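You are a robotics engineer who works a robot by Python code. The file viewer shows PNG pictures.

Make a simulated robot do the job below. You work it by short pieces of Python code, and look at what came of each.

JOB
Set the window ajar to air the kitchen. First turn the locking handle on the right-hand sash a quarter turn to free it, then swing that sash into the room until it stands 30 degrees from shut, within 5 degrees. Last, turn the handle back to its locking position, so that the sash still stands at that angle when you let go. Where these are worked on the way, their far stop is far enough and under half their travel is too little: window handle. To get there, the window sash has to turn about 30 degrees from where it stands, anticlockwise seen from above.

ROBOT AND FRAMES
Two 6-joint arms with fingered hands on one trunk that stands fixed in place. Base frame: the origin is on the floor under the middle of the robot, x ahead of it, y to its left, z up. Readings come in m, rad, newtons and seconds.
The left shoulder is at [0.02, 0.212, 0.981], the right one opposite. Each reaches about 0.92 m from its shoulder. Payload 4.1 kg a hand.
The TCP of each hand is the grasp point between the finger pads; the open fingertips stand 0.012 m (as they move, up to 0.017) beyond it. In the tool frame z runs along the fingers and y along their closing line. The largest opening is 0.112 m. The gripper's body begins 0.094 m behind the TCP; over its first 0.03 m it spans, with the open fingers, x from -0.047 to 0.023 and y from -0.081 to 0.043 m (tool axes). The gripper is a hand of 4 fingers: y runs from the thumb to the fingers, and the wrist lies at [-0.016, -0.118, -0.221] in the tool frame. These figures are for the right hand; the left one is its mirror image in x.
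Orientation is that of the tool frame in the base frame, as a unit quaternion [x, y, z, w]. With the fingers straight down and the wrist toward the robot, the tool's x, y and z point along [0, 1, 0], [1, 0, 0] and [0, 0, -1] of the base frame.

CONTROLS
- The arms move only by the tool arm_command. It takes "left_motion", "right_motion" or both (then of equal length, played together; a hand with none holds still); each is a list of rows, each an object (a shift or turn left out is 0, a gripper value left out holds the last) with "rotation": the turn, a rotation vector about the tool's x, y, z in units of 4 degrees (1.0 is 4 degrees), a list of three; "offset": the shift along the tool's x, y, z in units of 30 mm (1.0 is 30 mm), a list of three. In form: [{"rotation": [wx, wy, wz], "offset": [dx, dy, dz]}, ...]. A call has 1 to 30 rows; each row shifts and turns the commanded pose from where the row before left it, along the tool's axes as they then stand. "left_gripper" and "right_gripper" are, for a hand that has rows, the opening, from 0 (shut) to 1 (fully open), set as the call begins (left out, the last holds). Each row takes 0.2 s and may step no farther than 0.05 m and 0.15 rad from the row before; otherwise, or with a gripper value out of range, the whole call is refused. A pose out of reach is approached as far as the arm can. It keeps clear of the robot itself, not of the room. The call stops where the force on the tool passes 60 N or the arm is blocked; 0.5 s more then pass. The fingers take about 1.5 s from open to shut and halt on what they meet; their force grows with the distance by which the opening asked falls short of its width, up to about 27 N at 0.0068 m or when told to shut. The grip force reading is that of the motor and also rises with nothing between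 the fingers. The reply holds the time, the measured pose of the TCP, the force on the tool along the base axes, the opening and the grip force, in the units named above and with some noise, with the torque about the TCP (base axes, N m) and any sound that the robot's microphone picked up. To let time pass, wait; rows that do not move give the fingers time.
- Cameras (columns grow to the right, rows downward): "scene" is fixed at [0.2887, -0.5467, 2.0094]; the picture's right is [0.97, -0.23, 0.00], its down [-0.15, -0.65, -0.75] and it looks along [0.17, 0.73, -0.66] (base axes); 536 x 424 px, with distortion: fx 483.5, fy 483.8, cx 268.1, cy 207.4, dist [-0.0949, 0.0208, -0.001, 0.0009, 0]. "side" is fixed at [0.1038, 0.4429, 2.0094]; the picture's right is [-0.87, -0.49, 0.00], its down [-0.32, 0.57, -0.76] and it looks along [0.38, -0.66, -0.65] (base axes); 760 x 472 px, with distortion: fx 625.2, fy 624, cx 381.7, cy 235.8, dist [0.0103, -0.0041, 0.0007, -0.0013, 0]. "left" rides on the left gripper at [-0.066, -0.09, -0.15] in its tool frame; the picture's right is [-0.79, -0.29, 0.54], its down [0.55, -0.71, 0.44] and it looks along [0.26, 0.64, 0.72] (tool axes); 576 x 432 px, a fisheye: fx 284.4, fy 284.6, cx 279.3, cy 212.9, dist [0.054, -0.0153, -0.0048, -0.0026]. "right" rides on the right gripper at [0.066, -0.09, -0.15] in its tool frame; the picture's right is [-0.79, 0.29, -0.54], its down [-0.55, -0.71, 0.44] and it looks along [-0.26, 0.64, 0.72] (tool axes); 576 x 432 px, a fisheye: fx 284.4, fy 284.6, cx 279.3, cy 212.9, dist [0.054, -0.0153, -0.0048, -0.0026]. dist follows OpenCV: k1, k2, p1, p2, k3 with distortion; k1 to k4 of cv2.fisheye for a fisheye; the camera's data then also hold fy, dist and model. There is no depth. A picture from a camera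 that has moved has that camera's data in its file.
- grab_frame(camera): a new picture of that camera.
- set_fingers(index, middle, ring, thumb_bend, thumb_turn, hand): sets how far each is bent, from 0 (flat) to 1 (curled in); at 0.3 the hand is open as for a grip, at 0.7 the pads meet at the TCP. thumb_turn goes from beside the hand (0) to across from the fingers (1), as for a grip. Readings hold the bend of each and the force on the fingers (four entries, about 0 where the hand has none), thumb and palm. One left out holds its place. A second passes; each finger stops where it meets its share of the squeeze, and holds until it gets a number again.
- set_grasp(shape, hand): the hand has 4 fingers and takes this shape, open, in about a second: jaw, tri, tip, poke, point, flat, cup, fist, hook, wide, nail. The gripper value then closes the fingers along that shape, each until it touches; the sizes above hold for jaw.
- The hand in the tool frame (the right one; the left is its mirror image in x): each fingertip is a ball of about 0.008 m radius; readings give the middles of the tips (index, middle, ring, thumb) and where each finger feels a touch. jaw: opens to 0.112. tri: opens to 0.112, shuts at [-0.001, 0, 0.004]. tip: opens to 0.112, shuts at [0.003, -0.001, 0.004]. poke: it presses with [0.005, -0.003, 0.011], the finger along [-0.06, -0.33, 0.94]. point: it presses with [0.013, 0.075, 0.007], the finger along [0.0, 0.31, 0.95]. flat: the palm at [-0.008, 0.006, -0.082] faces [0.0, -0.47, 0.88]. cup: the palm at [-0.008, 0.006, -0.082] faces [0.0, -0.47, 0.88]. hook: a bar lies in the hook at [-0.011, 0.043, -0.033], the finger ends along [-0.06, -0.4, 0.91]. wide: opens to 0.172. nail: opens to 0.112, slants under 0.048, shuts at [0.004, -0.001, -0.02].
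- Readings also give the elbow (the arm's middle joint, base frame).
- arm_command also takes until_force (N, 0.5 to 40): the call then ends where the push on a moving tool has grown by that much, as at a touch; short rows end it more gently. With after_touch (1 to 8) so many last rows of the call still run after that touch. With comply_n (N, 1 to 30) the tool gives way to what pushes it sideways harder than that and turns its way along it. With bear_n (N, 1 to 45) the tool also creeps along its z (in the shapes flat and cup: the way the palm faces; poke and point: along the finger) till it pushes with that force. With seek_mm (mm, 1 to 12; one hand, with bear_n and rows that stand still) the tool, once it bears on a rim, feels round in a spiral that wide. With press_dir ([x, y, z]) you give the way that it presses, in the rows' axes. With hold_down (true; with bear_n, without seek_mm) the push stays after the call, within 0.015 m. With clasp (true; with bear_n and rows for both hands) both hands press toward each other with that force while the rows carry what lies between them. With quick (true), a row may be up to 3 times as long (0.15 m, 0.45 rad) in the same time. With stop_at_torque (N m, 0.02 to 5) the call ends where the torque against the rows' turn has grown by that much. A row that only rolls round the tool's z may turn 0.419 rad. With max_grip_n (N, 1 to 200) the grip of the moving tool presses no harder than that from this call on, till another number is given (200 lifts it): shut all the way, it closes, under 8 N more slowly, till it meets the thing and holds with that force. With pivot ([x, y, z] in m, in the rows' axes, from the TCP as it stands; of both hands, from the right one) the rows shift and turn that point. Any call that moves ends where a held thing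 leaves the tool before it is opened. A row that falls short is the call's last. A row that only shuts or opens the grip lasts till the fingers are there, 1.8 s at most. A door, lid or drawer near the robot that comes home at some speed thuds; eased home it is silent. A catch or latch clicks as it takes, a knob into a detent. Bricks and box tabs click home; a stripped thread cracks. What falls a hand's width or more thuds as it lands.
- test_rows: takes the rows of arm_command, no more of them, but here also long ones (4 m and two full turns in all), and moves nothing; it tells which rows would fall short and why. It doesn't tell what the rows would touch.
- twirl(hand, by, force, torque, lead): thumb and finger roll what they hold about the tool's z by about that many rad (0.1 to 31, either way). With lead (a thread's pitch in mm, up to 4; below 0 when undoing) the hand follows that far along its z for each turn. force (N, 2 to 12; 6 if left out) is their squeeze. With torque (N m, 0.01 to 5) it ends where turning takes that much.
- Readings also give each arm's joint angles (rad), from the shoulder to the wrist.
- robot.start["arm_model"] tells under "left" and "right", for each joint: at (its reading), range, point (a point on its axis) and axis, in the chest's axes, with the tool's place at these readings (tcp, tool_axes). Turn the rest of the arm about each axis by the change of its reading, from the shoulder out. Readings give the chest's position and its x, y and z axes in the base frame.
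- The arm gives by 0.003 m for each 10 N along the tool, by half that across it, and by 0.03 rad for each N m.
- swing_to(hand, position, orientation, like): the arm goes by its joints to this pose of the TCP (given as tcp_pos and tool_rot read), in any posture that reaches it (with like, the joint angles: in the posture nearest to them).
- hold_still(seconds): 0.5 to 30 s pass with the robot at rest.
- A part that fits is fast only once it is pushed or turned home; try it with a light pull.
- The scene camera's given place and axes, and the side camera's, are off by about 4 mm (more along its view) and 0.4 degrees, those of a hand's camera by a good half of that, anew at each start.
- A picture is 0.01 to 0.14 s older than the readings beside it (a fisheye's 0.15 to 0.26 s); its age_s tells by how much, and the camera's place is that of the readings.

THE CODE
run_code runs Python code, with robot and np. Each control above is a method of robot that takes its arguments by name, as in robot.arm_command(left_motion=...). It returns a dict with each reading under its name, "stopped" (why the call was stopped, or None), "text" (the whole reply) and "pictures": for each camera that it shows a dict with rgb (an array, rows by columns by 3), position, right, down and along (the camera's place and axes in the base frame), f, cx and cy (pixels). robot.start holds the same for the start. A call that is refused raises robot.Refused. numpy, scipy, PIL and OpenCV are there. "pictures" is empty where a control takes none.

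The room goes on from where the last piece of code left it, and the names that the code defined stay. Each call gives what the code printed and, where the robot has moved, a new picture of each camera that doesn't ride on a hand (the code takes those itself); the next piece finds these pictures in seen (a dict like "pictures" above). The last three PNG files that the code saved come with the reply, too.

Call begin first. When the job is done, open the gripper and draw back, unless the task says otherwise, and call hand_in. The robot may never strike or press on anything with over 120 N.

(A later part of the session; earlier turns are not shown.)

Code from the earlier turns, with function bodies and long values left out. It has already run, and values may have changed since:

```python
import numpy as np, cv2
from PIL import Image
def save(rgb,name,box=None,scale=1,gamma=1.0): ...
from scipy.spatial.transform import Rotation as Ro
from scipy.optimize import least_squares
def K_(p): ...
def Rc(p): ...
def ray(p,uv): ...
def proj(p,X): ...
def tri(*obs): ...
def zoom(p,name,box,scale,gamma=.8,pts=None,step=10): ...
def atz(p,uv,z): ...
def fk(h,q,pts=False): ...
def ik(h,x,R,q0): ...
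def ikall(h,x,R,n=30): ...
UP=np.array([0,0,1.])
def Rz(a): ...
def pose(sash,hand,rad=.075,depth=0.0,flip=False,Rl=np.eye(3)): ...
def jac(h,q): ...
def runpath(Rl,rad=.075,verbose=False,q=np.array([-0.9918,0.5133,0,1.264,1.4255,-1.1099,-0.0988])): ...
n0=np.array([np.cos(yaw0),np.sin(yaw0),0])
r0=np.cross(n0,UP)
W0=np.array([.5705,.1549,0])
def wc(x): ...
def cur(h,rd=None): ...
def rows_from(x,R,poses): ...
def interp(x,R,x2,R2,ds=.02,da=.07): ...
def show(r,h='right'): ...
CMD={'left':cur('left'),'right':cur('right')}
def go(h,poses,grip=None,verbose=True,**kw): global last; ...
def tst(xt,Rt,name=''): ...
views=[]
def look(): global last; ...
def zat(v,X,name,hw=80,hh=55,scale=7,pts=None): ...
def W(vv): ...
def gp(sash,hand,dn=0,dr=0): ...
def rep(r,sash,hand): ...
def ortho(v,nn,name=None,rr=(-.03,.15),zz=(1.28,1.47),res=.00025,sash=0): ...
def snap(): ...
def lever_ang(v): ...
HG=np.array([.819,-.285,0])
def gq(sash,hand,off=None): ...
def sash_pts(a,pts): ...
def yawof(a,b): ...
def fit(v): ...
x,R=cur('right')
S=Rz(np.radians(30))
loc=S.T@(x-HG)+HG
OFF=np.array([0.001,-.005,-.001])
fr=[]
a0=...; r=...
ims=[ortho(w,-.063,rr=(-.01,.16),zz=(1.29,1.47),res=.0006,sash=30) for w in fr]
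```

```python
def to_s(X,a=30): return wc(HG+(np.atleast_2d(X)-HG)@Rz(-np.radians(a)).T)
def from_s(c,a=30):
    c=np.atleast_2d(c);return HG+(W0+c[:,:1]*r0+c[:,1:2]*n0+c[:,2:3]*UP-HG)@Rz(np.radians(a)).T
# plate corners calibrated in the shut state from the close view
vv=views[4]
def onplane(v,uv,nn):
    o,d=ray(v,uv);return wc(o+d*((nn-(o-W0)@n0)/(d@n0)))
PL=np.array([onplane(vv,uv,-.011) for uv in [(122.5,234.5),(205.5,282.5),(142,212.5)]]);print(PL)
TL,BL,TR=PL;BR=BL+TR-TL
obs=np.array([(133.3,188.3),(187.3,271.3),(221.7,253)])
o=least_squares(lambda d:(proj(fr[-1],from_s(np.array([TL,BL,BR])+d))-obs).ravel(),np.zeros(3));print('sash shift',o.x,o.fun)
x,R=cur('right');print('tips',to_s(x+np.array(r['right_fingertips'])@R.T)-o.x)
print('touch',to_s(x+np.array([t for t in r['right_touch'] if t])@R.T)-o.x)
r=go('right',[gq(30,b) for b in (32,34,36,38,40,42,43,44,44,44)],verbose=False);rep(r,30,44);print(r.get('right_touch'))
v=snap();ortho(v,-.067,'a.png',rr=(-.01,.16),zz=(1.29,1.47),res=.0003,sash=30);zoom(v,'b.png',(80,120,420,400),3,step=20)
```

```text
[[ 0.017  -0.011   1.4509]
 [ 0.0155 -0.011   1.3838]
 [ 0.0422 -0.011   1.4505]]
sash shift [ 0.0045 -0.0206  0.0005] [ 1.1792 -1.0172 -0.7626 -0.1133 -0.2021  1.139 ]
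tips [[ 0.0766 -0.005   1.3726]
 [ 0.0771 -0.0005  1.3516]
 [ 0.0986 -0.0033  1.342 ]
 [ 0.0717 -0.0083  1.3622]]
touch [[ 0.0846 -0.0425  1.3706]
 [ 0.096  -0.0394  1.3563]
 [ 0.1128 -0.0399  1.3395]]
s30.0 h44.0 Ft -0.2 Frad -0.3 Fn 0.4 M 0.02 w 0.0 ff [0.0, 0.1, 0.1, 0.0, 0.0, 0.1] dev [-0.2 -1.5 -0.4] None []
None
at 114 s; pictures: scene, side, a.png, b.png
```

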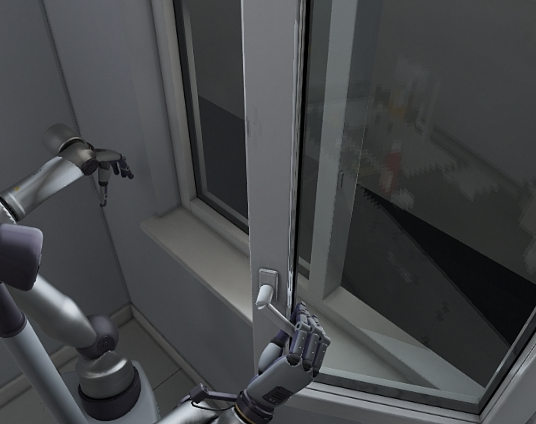

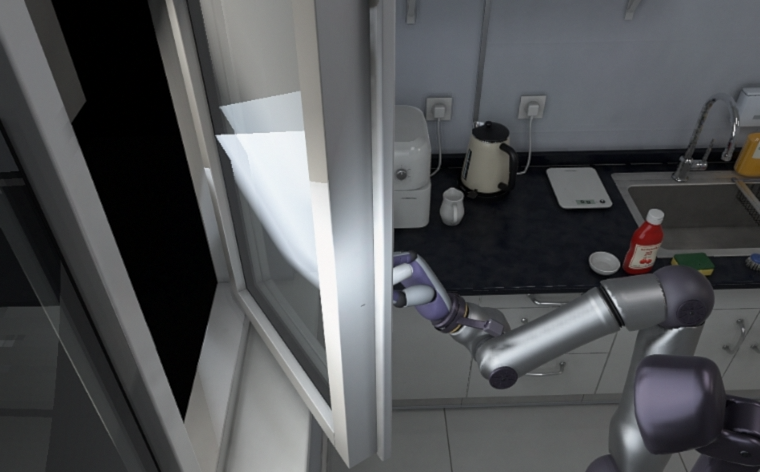

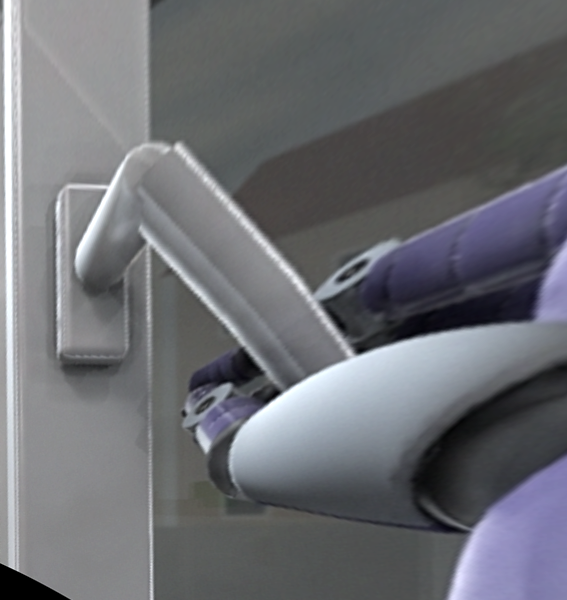

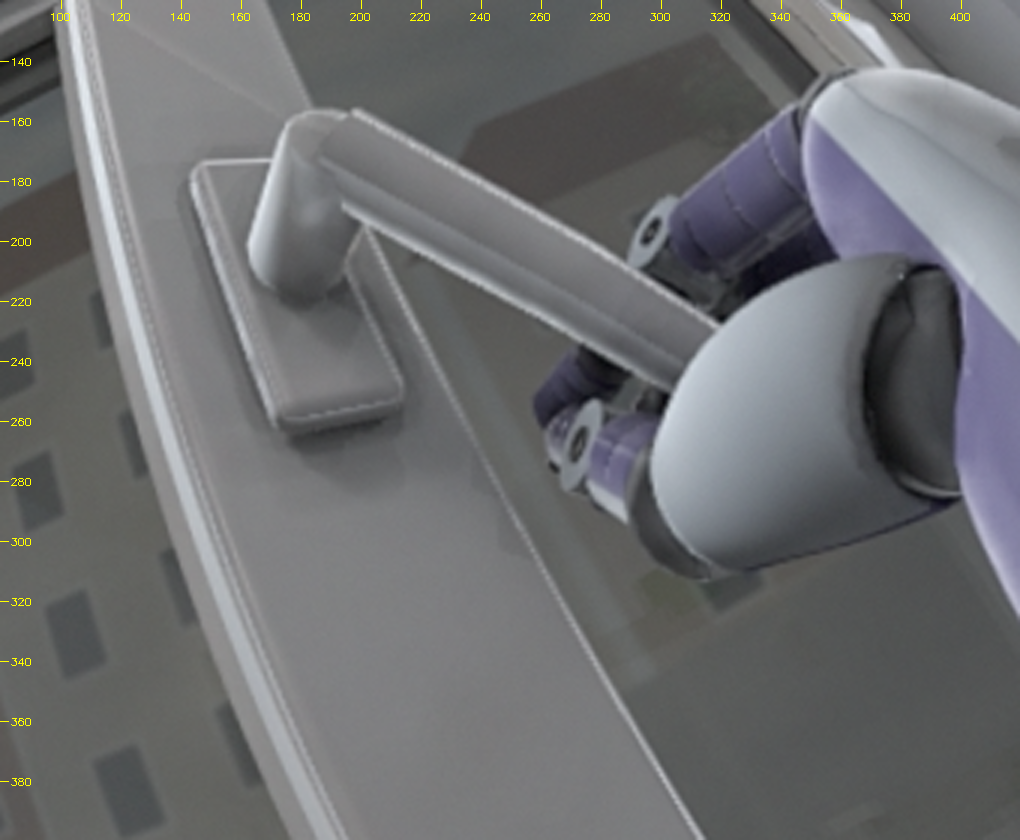

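```python
LEAN2=Ro.from_euler('XY',[-22,10],degrees=True).as_matrix()
S=Rz(np.radians(30));nS=S@n0;rS=S@r0
SH=np.array([.003,-.0206,0.])
def g2(hand,sh=None,rad=.087,dep=.015,tw=3):
    sh=SH if sh is None else sh
    ax=from_s(np.array([.029,-.049,1.419])+sh)[0]
    H=Ro.from_rotvec(-nS*np.radians(hand)).as_matrix();H2=Ro.from_rotvec(-nS*np.radians(hand+tw)).as_matrix()
    R=H2@np.array([UP,rS,nS]).T@LEAN2
    return ax+H@(-rad*UP)+dep*R[:,2],R
CMD['right']=(cur('right')[0]*.5+CMD['right'][0]*.5,CMD['right'][1])
x,R=CMD['right'];x2,R2=g2(41)
ps=interp(x,R,x2,R2,ds=.004,da=.03)
xb,Rb=g2(0)
t=robot.test_rows(right_motion=rows_from(x,R,[(x2,R2)]+[g2(b) for b in range(36,-21,-4)]+[(xb,Rb),(xb-.09*nS,Rb)]))['text'];print(t)
if 'fall short' not in t:
    r=go('right',[(x,R)]*5,grip=.4,verbose=False);rep(r,30,44)
    r=go('right',ps+[(x2,R2)]*2,verbose=False,until_force=4);rep(r,30,41)
    x,R=cur('right');print('tips',to_s(x+np.array(r['right_fingertips'])@R.T)-SH)
    v=snap();zoom(v,'b.png',(80,120,420,400),3,step=20,pts=from_s(np.array([TL,BL,BR])+SH))
```

```text
every row is in reach
right fingertips at the last pose, as now bent (base frame): [[0.355, -0.18, 1.344], [0.351, -0.171, 1.325], [0.354, -0.175, 1.307], [0.348, -0.177, 1.337]]
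s30.0 h44.0 Ft 9.9 Frad 4.6 Fn -0.6 M 1.10 w 0.0484 ff [0.1, 0.0, 0.0, 0.1, 21.8, 0.0] dev [ 8.5  2.9 -3.2] None []
s30.0 h41.0 Ft 9.0 Frad 3.7 Fn 0.8 M 0.84 w 0.0543 ff [0.1, 0.0, 0.0, 0.1, 6.2, 0.0] dev [ 2.3  1.  -1.1] None []
tips [[ 0.1047 -0.0456  1.3867]
 [ 0.1185 -0.0433  1.3728]
 [ 0.1339 -0.0439  1.3585]
 [ 0.0716 -0.0236  1.3366]]
at 119 s; pictures: scene, side, b.png
```

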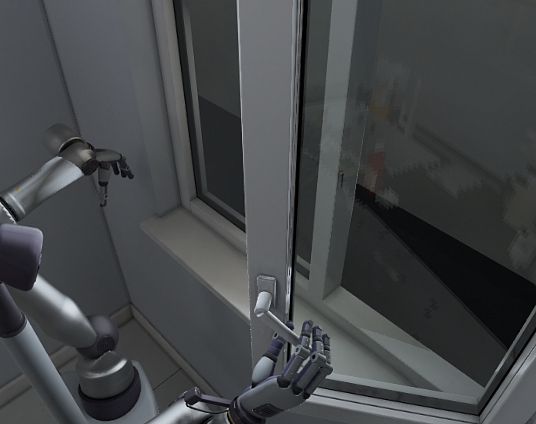

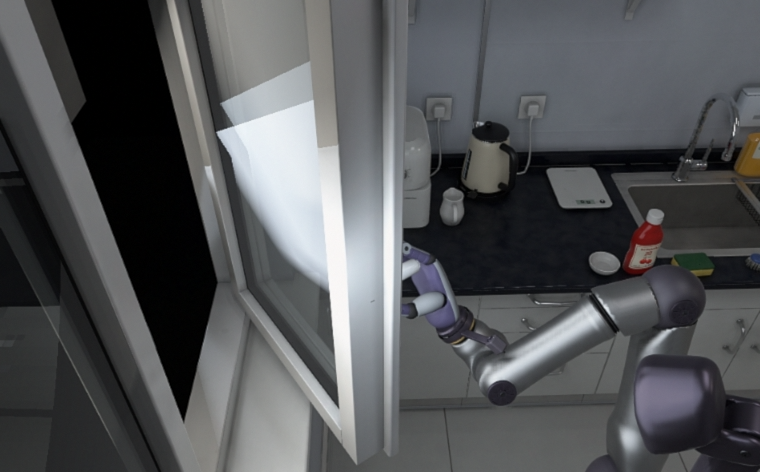

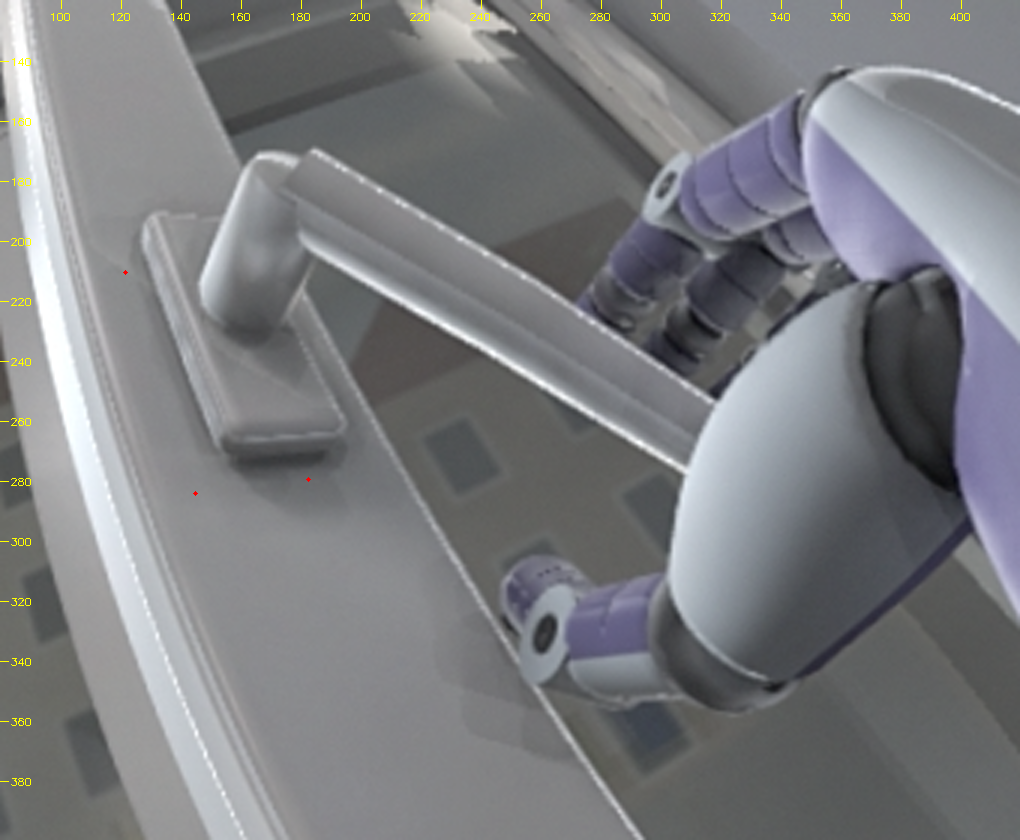

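```python
r=go('right',[CMD['right']]*7,grip=.13,verbose=False);rep(r,30,41);print(r.get('right_touch'))
v=snap();zoom(v,'b.png',(100,150,260,310),6,step=10,pts=from_s(np.array([TL,BL,BR])+SH))
zoom(v,'a.png',(80,120,420,400),3,step=20)
```

```text
s30.0 h41.0 Ft 1.4 Frad 0.4 Fn -0.0 M 0.12 w 0.0132 ff [0.7, 0.0, 0.0, 0.1, 0.1, 0.1] dev [ 0.2 -0.6  0.3] None []
[[0.0092, 0.016, -0.016], None, None, None]
at 122 s; pictures: scene, side, b.png, a.png
```

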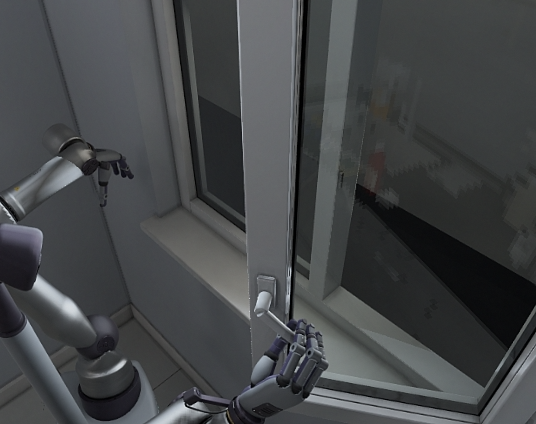

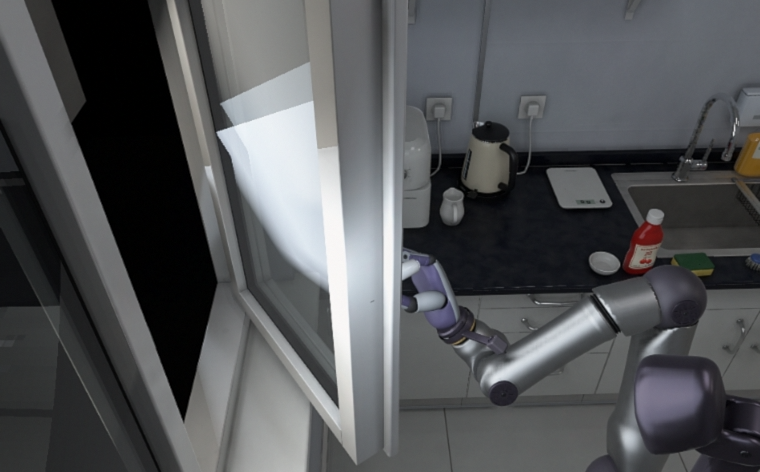

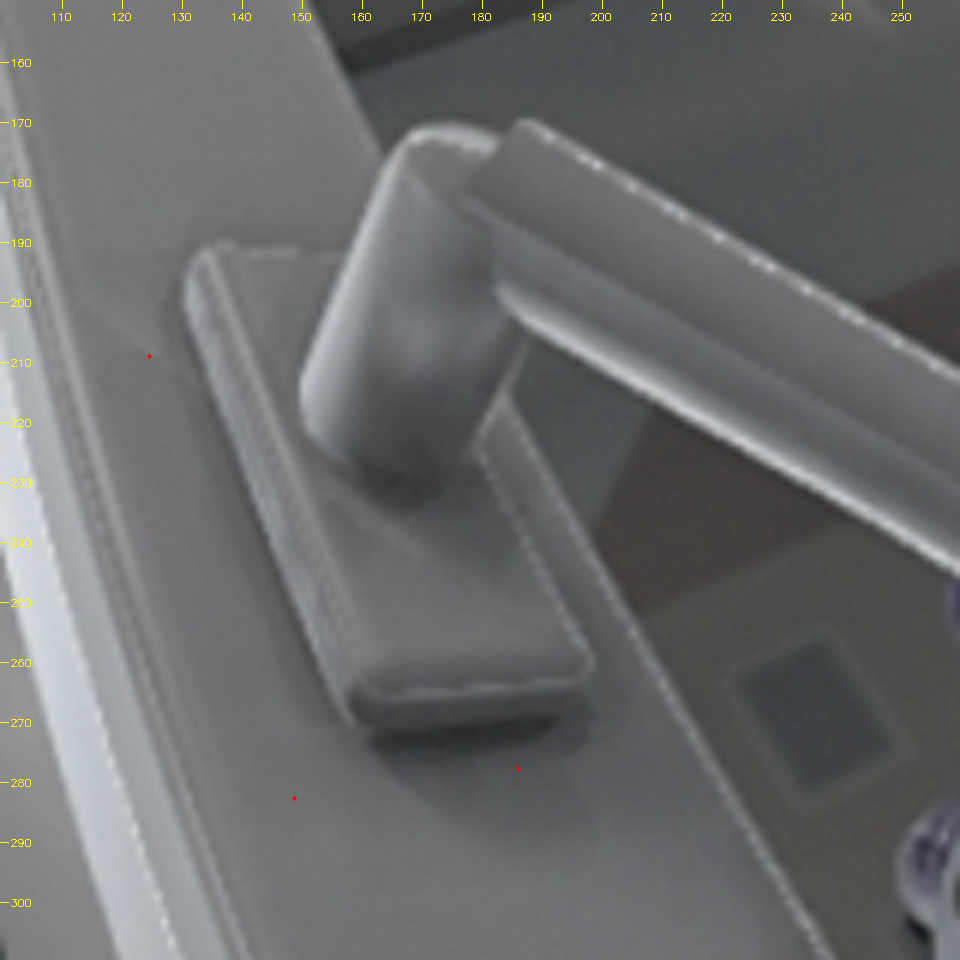

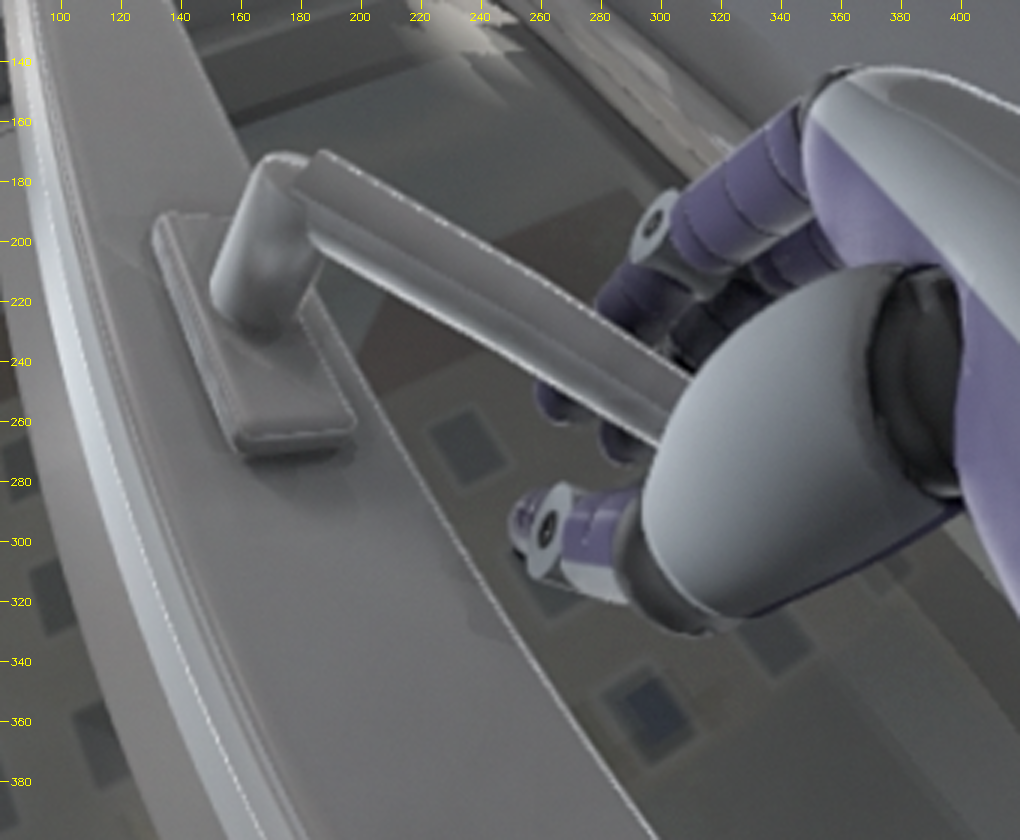

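```python
obs=np.array([(134.5,190.7),(160,265.3),(199,262.5)])
o=least_squares(lambda d:(proj(v,from_s(np.array([TL,BL,BR])+d))-obs).ravel(),np.zeros(3));print('sash shift',o.x,o.fun)
x,R=cur('right');print('tips',to_s(x+np.array(r['right_fingertips'])@R.T)-o.x)
print('touch',to_s(x+np.array([t for t in r['right_touch'] if t])@R.T)-o.x)
SH=np.array([o.x[0],o.x[1],0.]);SH[0]=np.clip(SH[0],.003,.006)
x,R=CMD['right'];x2,R2=g2(43.5,dep=.016,tw=1)
r=go('right',interp(x,R,x2,R2,ds=.003,da=.03)+[(x2,R2)]*2,verbose=False);rep(r,30,41)
x,R=cur('right');print('tips',to_s(x+np.array(r['right_fingertips'])@R.T)-SH,r.get('right_touch'))
v=snap();zoom(v,'a.png',(80,120,420,400),3,step=20,pts=from_s(np.array([TL,BL,BR])+o.x))
```

```text
sash shift [ 0.0056 -0.0385 -0.0023] [-1.1235  0.7588  0.3739  0.3433  0.5084 -1.0867]
tips [[ 0.0918 -0.0202  1.3789]
 [ 0.1044 -0.0172  1.3662]
 [ 0.1182 -0.018   1.3516]
 [ 0.0752 -0.0067  1.3537]]
touch [[ 0.087  -0.0392  1.3722]]
s30.0 h41.0 Ft 0.1 Frad 0.1 Fn 0.6 M 0.00 w 0.0142 ff [0.0, 0.0, 0.0, 0.0, 0.6, 0.0] dev [-0.3 -2.   0.2] None []
tips [[ 0.0948 -0.0376  1.3791]
 [ 0.1086 -0.0344  1.3677]
 [ 0.1225 -0.0352  1.3532]
 [ 0.079  -0.0243  1.3541]] [None, None, None, [0.0, -0.011, -0.0034]]
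at 124 s; pictures: scene, side, a.png
```

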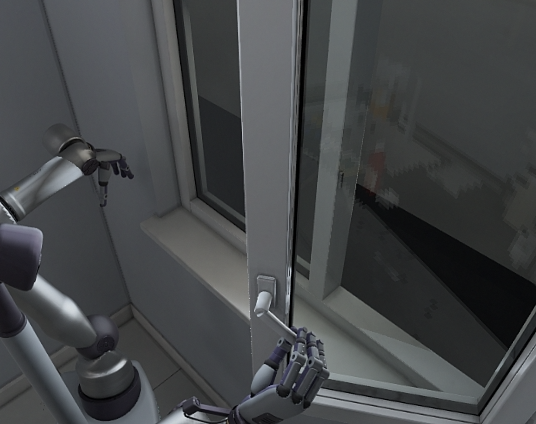

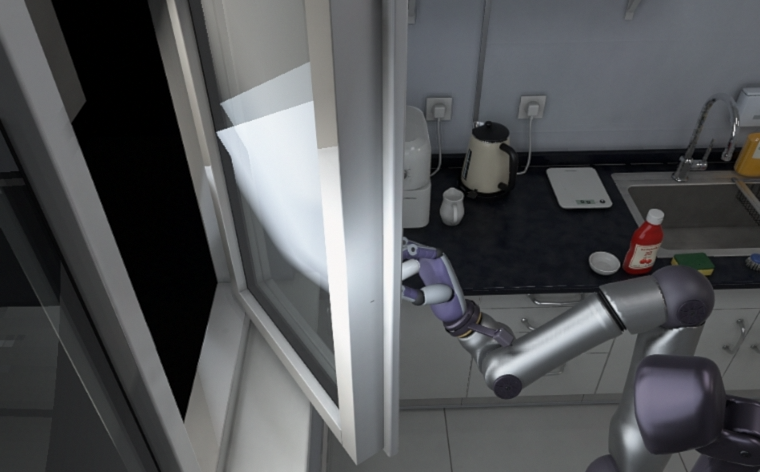

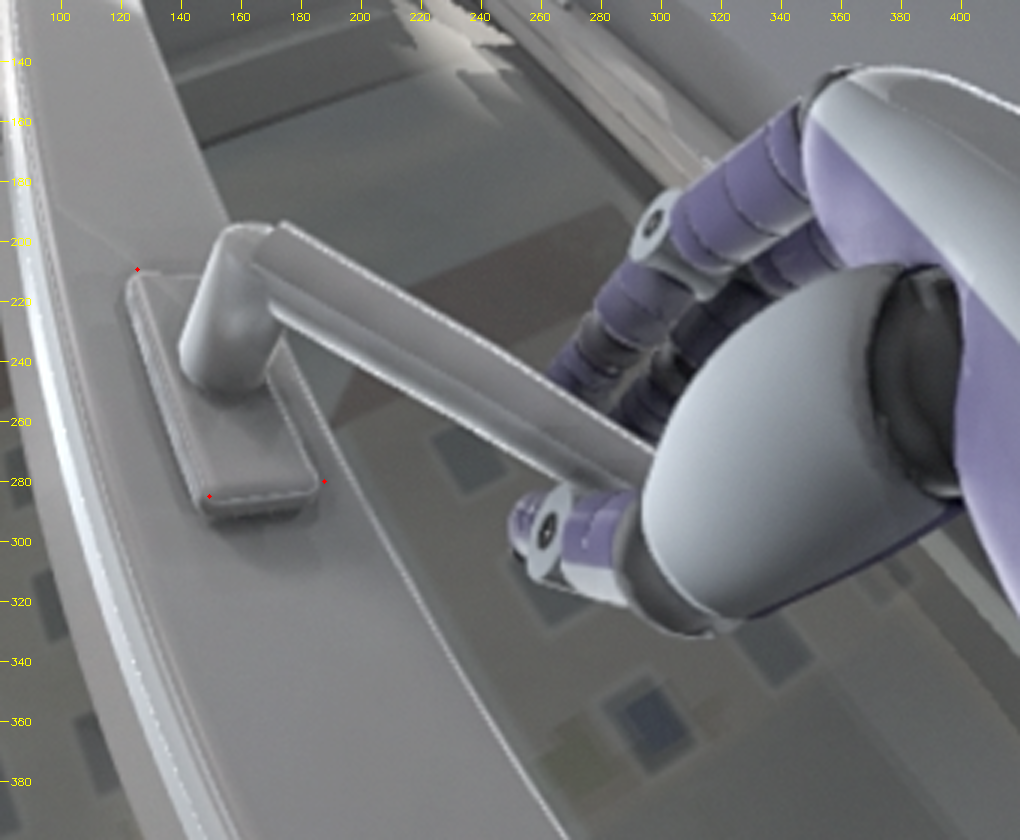

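```python
def rep2(r,b):
    rep(r,30,b);x,R=cur('right',r);T=[t for t in (r.get('right_touch') or [])[:3] if t]
    if T:
        tw=to_s(x+np.array(T)@R.T);tp=to_s(x+np.array(r['right_fingertips'])@R.T);dn=tw[:,1].mean()+.0405
        c=tw-np.array([.029+SH[0],0,1.419]);rr=np.hypot(c[:,0],c[:,2]);ang=np.degrees(np.arctan2(c[:,0],-c[:,2])-.009/rr)
        print('    touch z',[t[2] for t in T],'sash dn',round(dn,4),'tips n',(tp[:,1]-dn).round(3),'lever',ang.round(1),'rad',rr.round(3))
a0=43.5
for a in [40,36,33]:
    r=go('right',[g2(b,dep=.019) for b in np.linspace(a0,a,4)[1:]]+[g2(a,dep=.019)]*2,verbose=False);rep2(r,a);a0=a
    if r['stopped'] or np.linalg.norm(r['right_mean force'])>40: break
if not r['stopped']:
    for k in range(2):
        S0=SH.copy();SH=SH+np.array([-.0007,.0135,0])
        r=go('right',[g2(a0,sh=S0+(SH-S0)*t,dep=.019) for t in np.linspace(0,1,7)[1:]]+[g2(a0,dep=.019)]*2,verbose=False);rep2(r,a0)
        if r['stopped'] or abs(np.array(r['right_mean force'])@nS)>8: break
print(SH)
v=snap();zoom(v,'a.png',(80,120,420,400),3,step=20,pts=from_s(np.array([TL,BL,BR])+SH))
```

```text
s30.0 h40.0 Ft 0.0 Frad -0.2 Fn -0.2 M -0.00 w 0.0164 ff [0.0, 0.0, 0.0, 0.1, 0.0, 0.0] dev [ 0.  -1.6  0.5] None []
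s30.0 h36.0 Ft 4.9 Frad -1.4 Fn 1.3 M 0.52 w 0.013 ff [2.2, 1.0, 2.5, 0.1, 0.0, 0.0] dev [ 0.  -1.  -1.3] None []
    touch z [-0.0008, 0.0005, -0.0036] sash dn -0.0347 tips n [-0.039 -0.036 -0.037 -0.027] lever [41.  42.4 41.8] rad [0.076 0.094 0.113]
s30.0 h33.0 Ft 12.1 Frad -1.4 Fn 0.6 M 1.23 w 0.0129 ff [4.5, 2.8, 6.6, 0.1, 0.0, 0.0] dev [ 5.  -2.3 -0.9] None []
    touch z [-0.0004, -0.0009, -0.0028] sash dn -0.0346 tips n [-0.039 -0.036 -0.037 -0.027] lever [42.7 41.9 42.4] rad [0.077 0.094 0.113]
s30.0 h33.0 Ft 14.9 Frad -2.9 Fn 0.6 M 1.61 w 0.0121 ff [3.8, 2.5, 9.4, 0.0, 0.1, 0.0] dev [ 4.6 -3.2 -0.6] None []
    touch z [-0.001, -0.0014, -0.0045] sash dn -0.0213 tips n [-0.038 -0.036 -0.037 -0.027] lever [41.3 41.3 41.4] rad [0.075 0.093 0.112]
s30.0 h33.0 Ft 14.2 Frad -4.7 Fn 0.2 M 1.57 w 0.0137 ff [2.7, 1.6, 9.6, 0.0, 0.0, 0.0] dev [ 3.5 -2.6 -0.3] None []
    touch z [-0.0005, -0.0002, -0.0039] sash dn -0.0069 tips n [-0.04  -0.037 -0.038 -0.027] lever [41.1 40.8 41.1] rad [0.076 0.094 0.112]
[ 0.0042 -0.0115  0.    ]
at 131 s; pictures: scene, side, a.png
```

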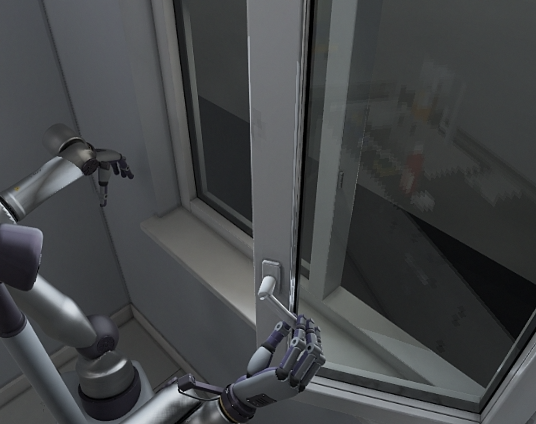

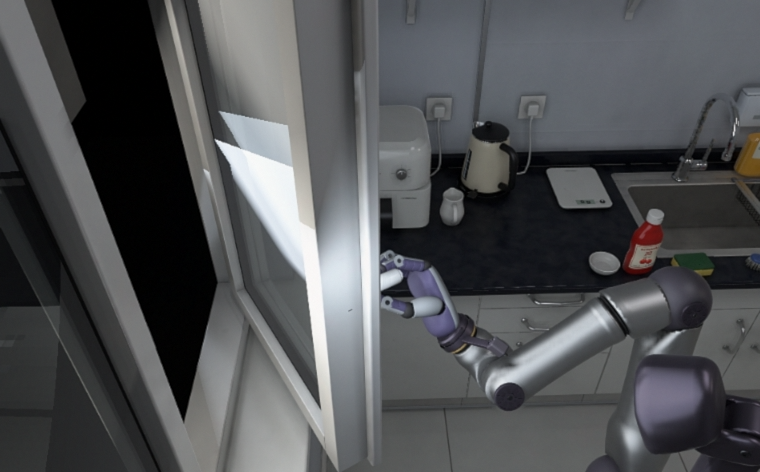

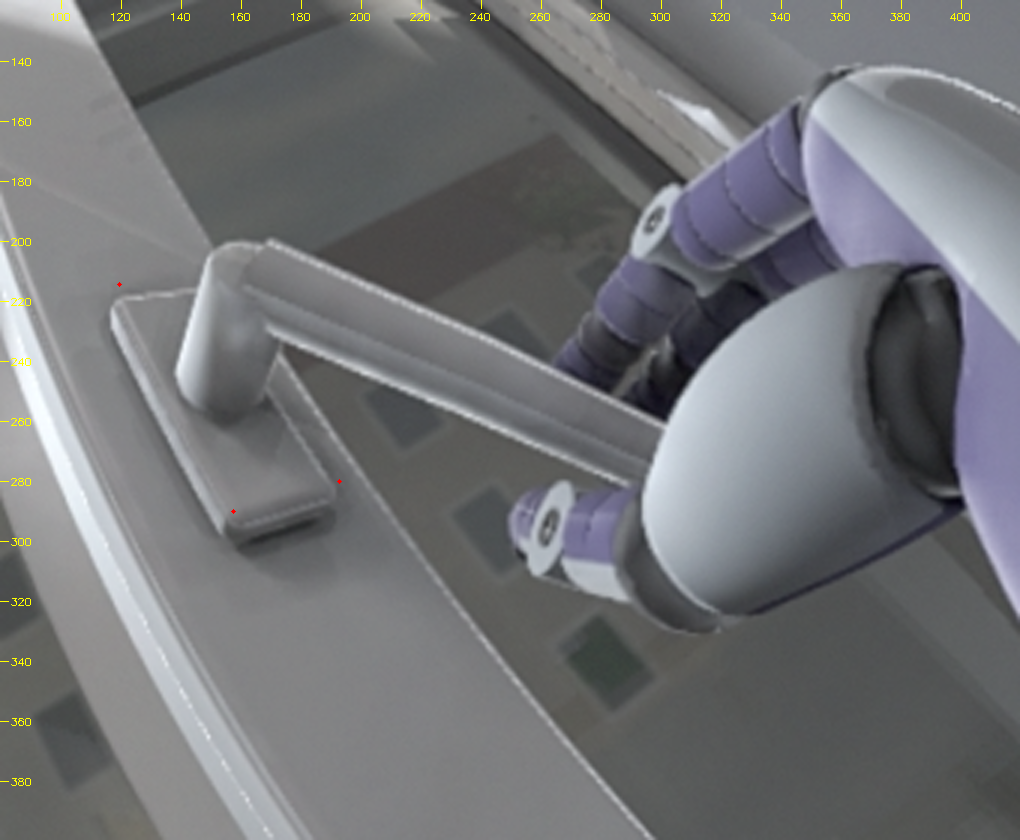

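```python
r=go('right',[g2(b,dep=.019) for b in (35,37,39,40,40)],verbose=False);rep2(r,40)
SH=np.array([.003,-.0075,0.])
r=go('right',[g2(40,dep=.022)]*4,grip=.08,verbose=False);rep2(r,40)
a0=40
for a in [35,30,25,20,14]:
    r=go('right',[g2(b,dep=.022,tw=5) for b in np.linspace(a0,a,4)[1:]]+[g2(a,dep=.022,tw=5)]*2,verbose=False);rep2(r,a);a0=a
    if r['stopped'] or np.linalg.norm(r['right_mean force'])>40 or r['right_finger forces'][4]>3 or r['right_grip_width']>.025: break
v=snap();zoom(v,'a.png',(80,120,420,400),3,step=20,pts=from_s(np.array([TL,BL,BR])+SH))
```

```text
s30.0 h40.0 Ft -0.5 Frad -0.5 Fn 0.6 M -0.04 w 0.0122 ff [0.1, 0.1, 0.0, 0.0, 0.1, 0.1] dev [ 0.2 -2.   0.9] None []
s30.0 h40.0 Ft 0.0 Frad 0.0 Fn -0.0 M -0.00 w 0.0078 ff [0.0, 0.0, 0.0, 0.1, 0.0, 0.1] dev [ 0.2 -2.   1.6] None []
s30.0 h35.0 Ft 4.2 Frad -1.0 Fn 1.0 M 0.35 w 0.0077 ff [4.9, 0.0, 1.3, 0.1, 0.1, 0.0] dev [ 2.3 -1.1  0.3] None []
    touch z [-0.0068, -0.0108] sash dn -0.007 tips n [-0.03  -0.028 -0.03  -0.02 ] lever [43.  42.1] rad [0.077 0.114]
s30.0 h30.0 Ft 18.9 Frad -3.3 Fn 0.9 M 1.85 w 0.0081 ff [10.5, 2.5, 8.8, 0.1, 0.0, 0.1] dev [ 7.3 -3.5 -0.1] None []
    touch z [-0.0069, -0.0073, -0.0101] sash dn -0.0074 tips n [-0.03  -0.028 -0.029 -0.02 ] lever [42.2 41.8 42.1] rad [0.076 0.094 0.115]
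s30.0 h25.0 Ft 30.9 Frad -3.8 Fn 2.6 M 2.94 w 0.0087 ff [13.9, 3.1, 14.0, 0.0, 0.0, 0.0] dev [ 8.5 -3.8 -0.7] None []
    touch z [-0.0073, -0.0076, -0.0111] sash dn -0.0082 tips n [-0.031 -0.028 -0.028 -0.02 ] lever [37.2 37.  37.1] rad [0.076 0.094 0.114]
s30.0 h20.0 Ft 30.8 Frad -2.8 Fn 1.8 M 2.90 w 0.0075 ff [14.8, 1.2, 15.1, 0.0, 0.0, 0.1] dev [ 8.3 -4.5 -2.2] None []
    touch z [-0.0073, -0.0076, -0.0108] sash dn -0.0093 tips n [-0.03  -0.028 -0.029 -0.02 ] lever [32.1 31.5 31.8] rad [0.074 0.093 0.112]
s30.0 h14.0 Ft 30.5 Frad -4.2 Fn 2.8 M 2.92 w 0.0074 ff [14.6, 0.1, 15.9, 0.1, 0.0, 0.0] dev [ 9.4 -4.3 -0. ] None []
    touch z [-0.0066, -0.0113] sash dn -0.0071 tips n [-0.032 -0.028 -0.029 -0.02 ] lever [25.9 25.5] rad [0.075 0.113]
at 141 s; pictures: scene, side, a.png
```

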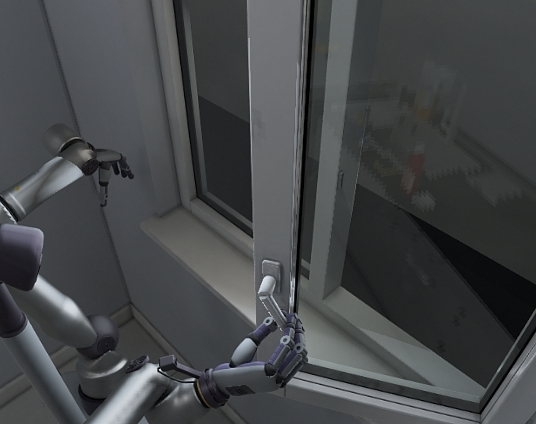

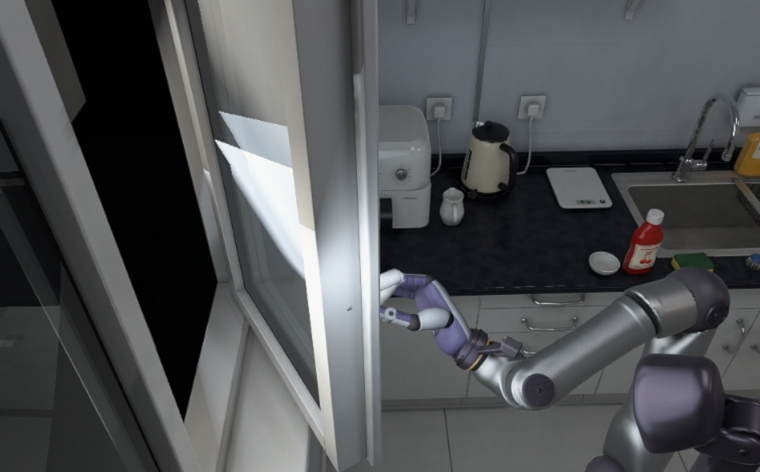

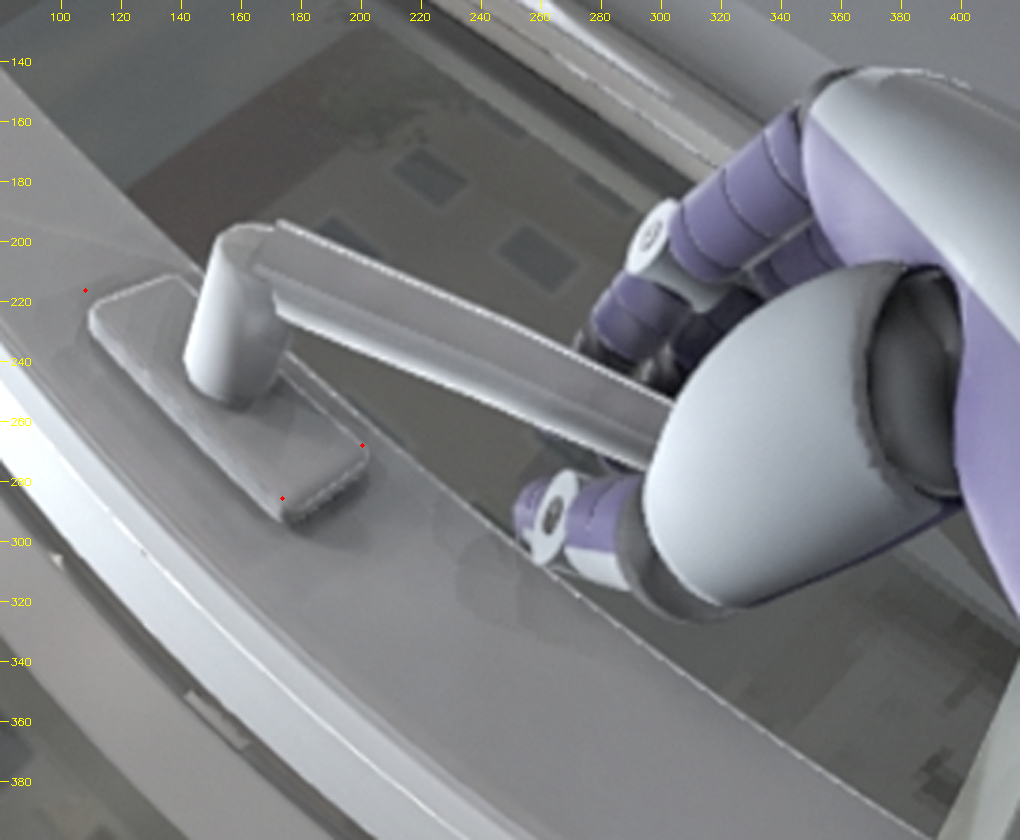

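```python
for a in [8,2,-4,-8,-11,-13,-15]:
    r=go('right',[g2(b,dep=.022,tw=5,rad=.088) for b in np.linspace(a0,a,4)[1:]]+[g2(a,dep=.022,tw=5,rad=.088)]*2,verbose=False);rep2(r,a);a0=a
    if r['stopped'] or np.linalg.norm(r['right_mean force'])>35.5 or r['right_finger forces'][4]>3 or r['right_grip_width']>.025: break
v=snap();zoom(v,'a.png',(80,120,420,400),3,step=20,pts=from_s(np.array([TL,BL,BR])+SH))
im=ortho(v,-.049+SH[1],rr=(-.01,.08),sash=30);im[::4,132]=(255,0,0);im[::4,204]=(255,0,0);Image.fromarray(im).save('b.png')
```

```text
s30.0 h8.0 Ft 29.1 Frad -6.1 Fn 2.4 M 2.89 w 0.0074 ff [13.4, 0.2, 16.4, 0.0, 0.1, 0.0] dev [ 8.5 -4.9  0.9] None []
    touch z [-0.0071, -0.0109] sash dn -0.0068 tips n [-0.03  -0.027 -0.029 -0.02 ] lever [20.4 19.6] rad [0.076 0.113]
s30.0 h2.0 Ft 28.6 Frad -9.3 Fn 3.0 M 2.88 w 0.0073 ff [14.7, 0.1, 15.9, 0.0, 0.0, 0.0] dev [ 7.7 -3.4  0.3] None []
    touch z [-0.007, -0.0113] sash dn -0.0072 tips n [-0.031 -0.027 -0.029 -0.02 ] lever [13.4 12.7] rad [0.077 0.115]
s30.0 h-4.0 Ft 28.5 Frad -8.7 Fn 2.7 M 2.88 w 0.0074 ff [14.5, 0.0, 15.8, 0.1, 0.0, 0.1] dev [ 8.5 -4.6  0.7] None []
    touch z [-0.0071, -0.0106] sash dn -0.0063 tips n [-0.031 -0.027 -0.029 -0.02 ] lever [7.  7.3] rad [0.075 0.113]
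s30.0 h-8.0 Ft 28.9 Frad -9.7 Fn 2.2 M 2.92 w 0.0086 ff [14.8, 0.2, 15.1, 0.0, 0.1, 0.1] dev [ 8.8 -4.6  0.8] None []
    touch z [-0.0073, -0.0117] sash dn -0.0073 tips n [-0.03  -0.026 -0.028 -0.019] lever [4.  3.5] rad [0.075 0.114]
s30.0 h-11.0 Ft 30.2 Frad -9.4 Fn 2.6 M 3.04 w 0.0086 ff [14.9, 0.6, 16.5, 0.1, 0.0, 0.0] dev [ 7.  -4.8 -0. ] None ['heard: thud']
    touch z [-0.0071, -0.0078, -0.0104] sash dn -0.0072 tips n [-0.032 -0.028 -0.029 -0.02 ] lever [0.2 0.2 0.1] rad [0.075 0.094 0.113]
s30.0 h-13.0 Ft 36.6 Frad -10.5 Fn 3.5 M 3.66 w 0.0079 ff [17.9, 1.6, 19.2, 0.1, 0.0, 0.1] dev [ 9.4 -5.3  0.8] None []
    touch z [-0.0066, -0.0073, -0.0095] sash dn -0.0056 tips n [-0.031 -0.027 -0.03  -0.022] lever [-0.1 -0.3 -0. ] rad [0.075 0.094 0.114]
at 148 s; pictures: scene, side, a.png, b.png
```

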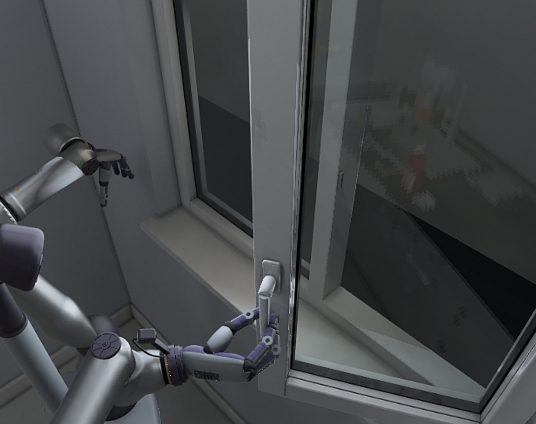

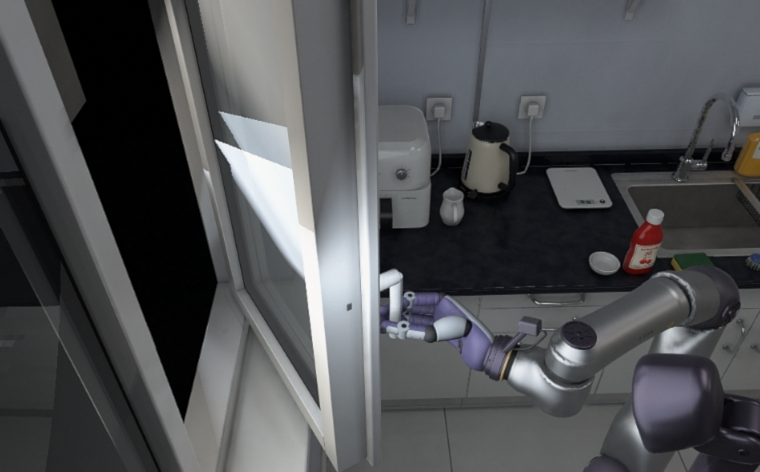

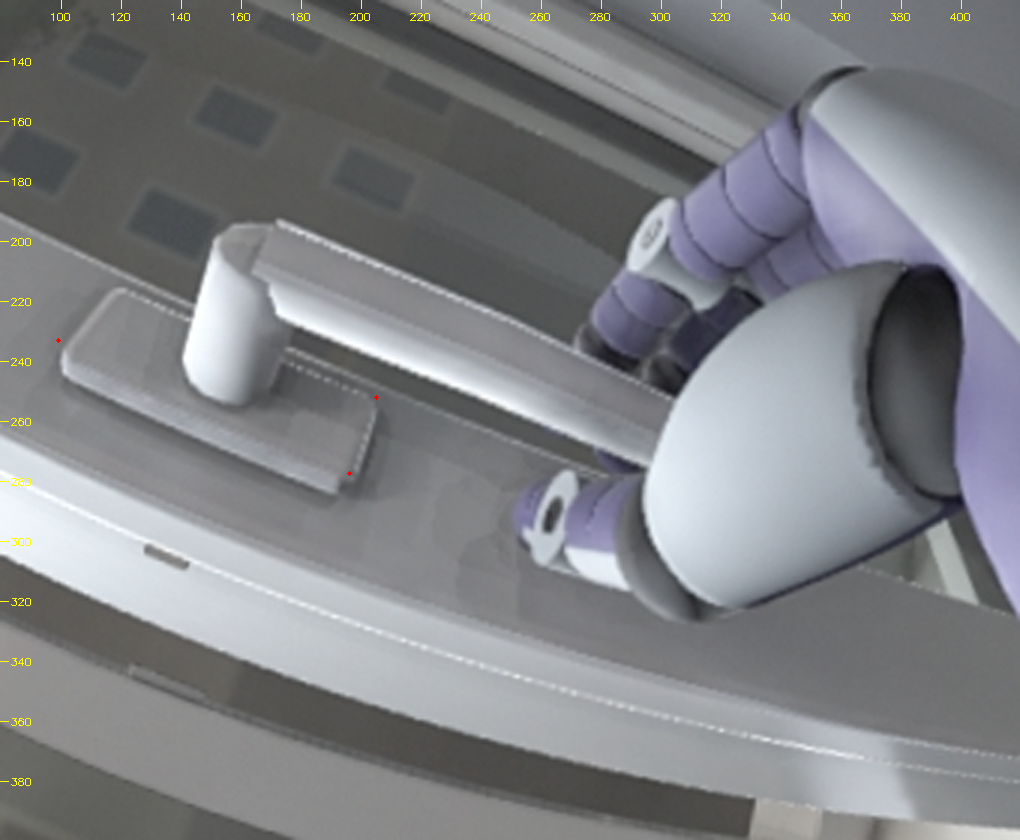

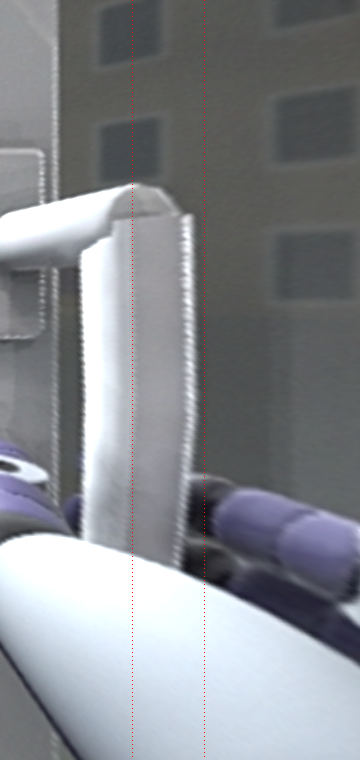

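```python
r=go('right',[g2(b,dep=.022,tw=3,rad=.088) for b in (-11,-9,-7,-5,-3.5,-2,-2,-2)],verbose=False);rep2(r,-2)
r=go('right',[g2(-1.5,dep=.018,tw=2,rad=.088)]*7,grip=.33,verbose=False);rep2(r,-1.5)
x,R=CMD['right'];ps=[(x-R[:,2]*d,R) for d in np.arange(.005,.0551,.005)]
print(robot.test_rows(right_motion=rows_from(x,R,ps))['text'])
r=go('right',ps+[ps[-1]]*2,until_force=2.5,verbose=False);rep2(r,-1.5);print(r['right_joint angles'])
v=snap();zoom(v,'a.png',(60,140,400,420),3,step=20,pts=from_s(np.array([TL,BL,BR])+SH))
```

```text
s30.0 h-2.0 Ft 9.2 Frad -2.6 Fn 0.4 M 0.79 w 0.0069 ff [5.0, 0.1, 0.3, 0.0, 0.0, 0.0] dev [ 0.1 -2.1 -0.8] None []
    touch z [-0.0095] sash dn -0.0101 tips n [-0.029 -0.026 -0.028 -0.019] lever [0.3] rad [0.076]
s30.0 h-1.5 Ft 0.2 Frad -0.0 Fn 0.0 M 0.02 w 0.0356 ff [0.1, 0.1, 0.1, 0.1, 0.1, 0.0] dev [ 0.2 -0.2 -0.4] None []
every row is in reach
right fingertips at the last pose, as now bent (base frame): [[0.372, -0.133, 1.335], [0.376, -0.131, 1.316], [0.375, -0.132, 1.295], [0.339, -0.091, 1.327]]
s30.0 h-1.5 Ft 0.2 Frad -0.4 Fn -0.3 M 0.04 w 0.0356 ff [0.0, 0.0, 0.0, 0.0, 0.0, 0.0] dev [-0.5 -0.7  0.3] None []
[-1.124, -0.325, 0.0, 2.218, 1.262, -1.127, 0.183]
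at 155 s; pictures: scene, side, a.png
```

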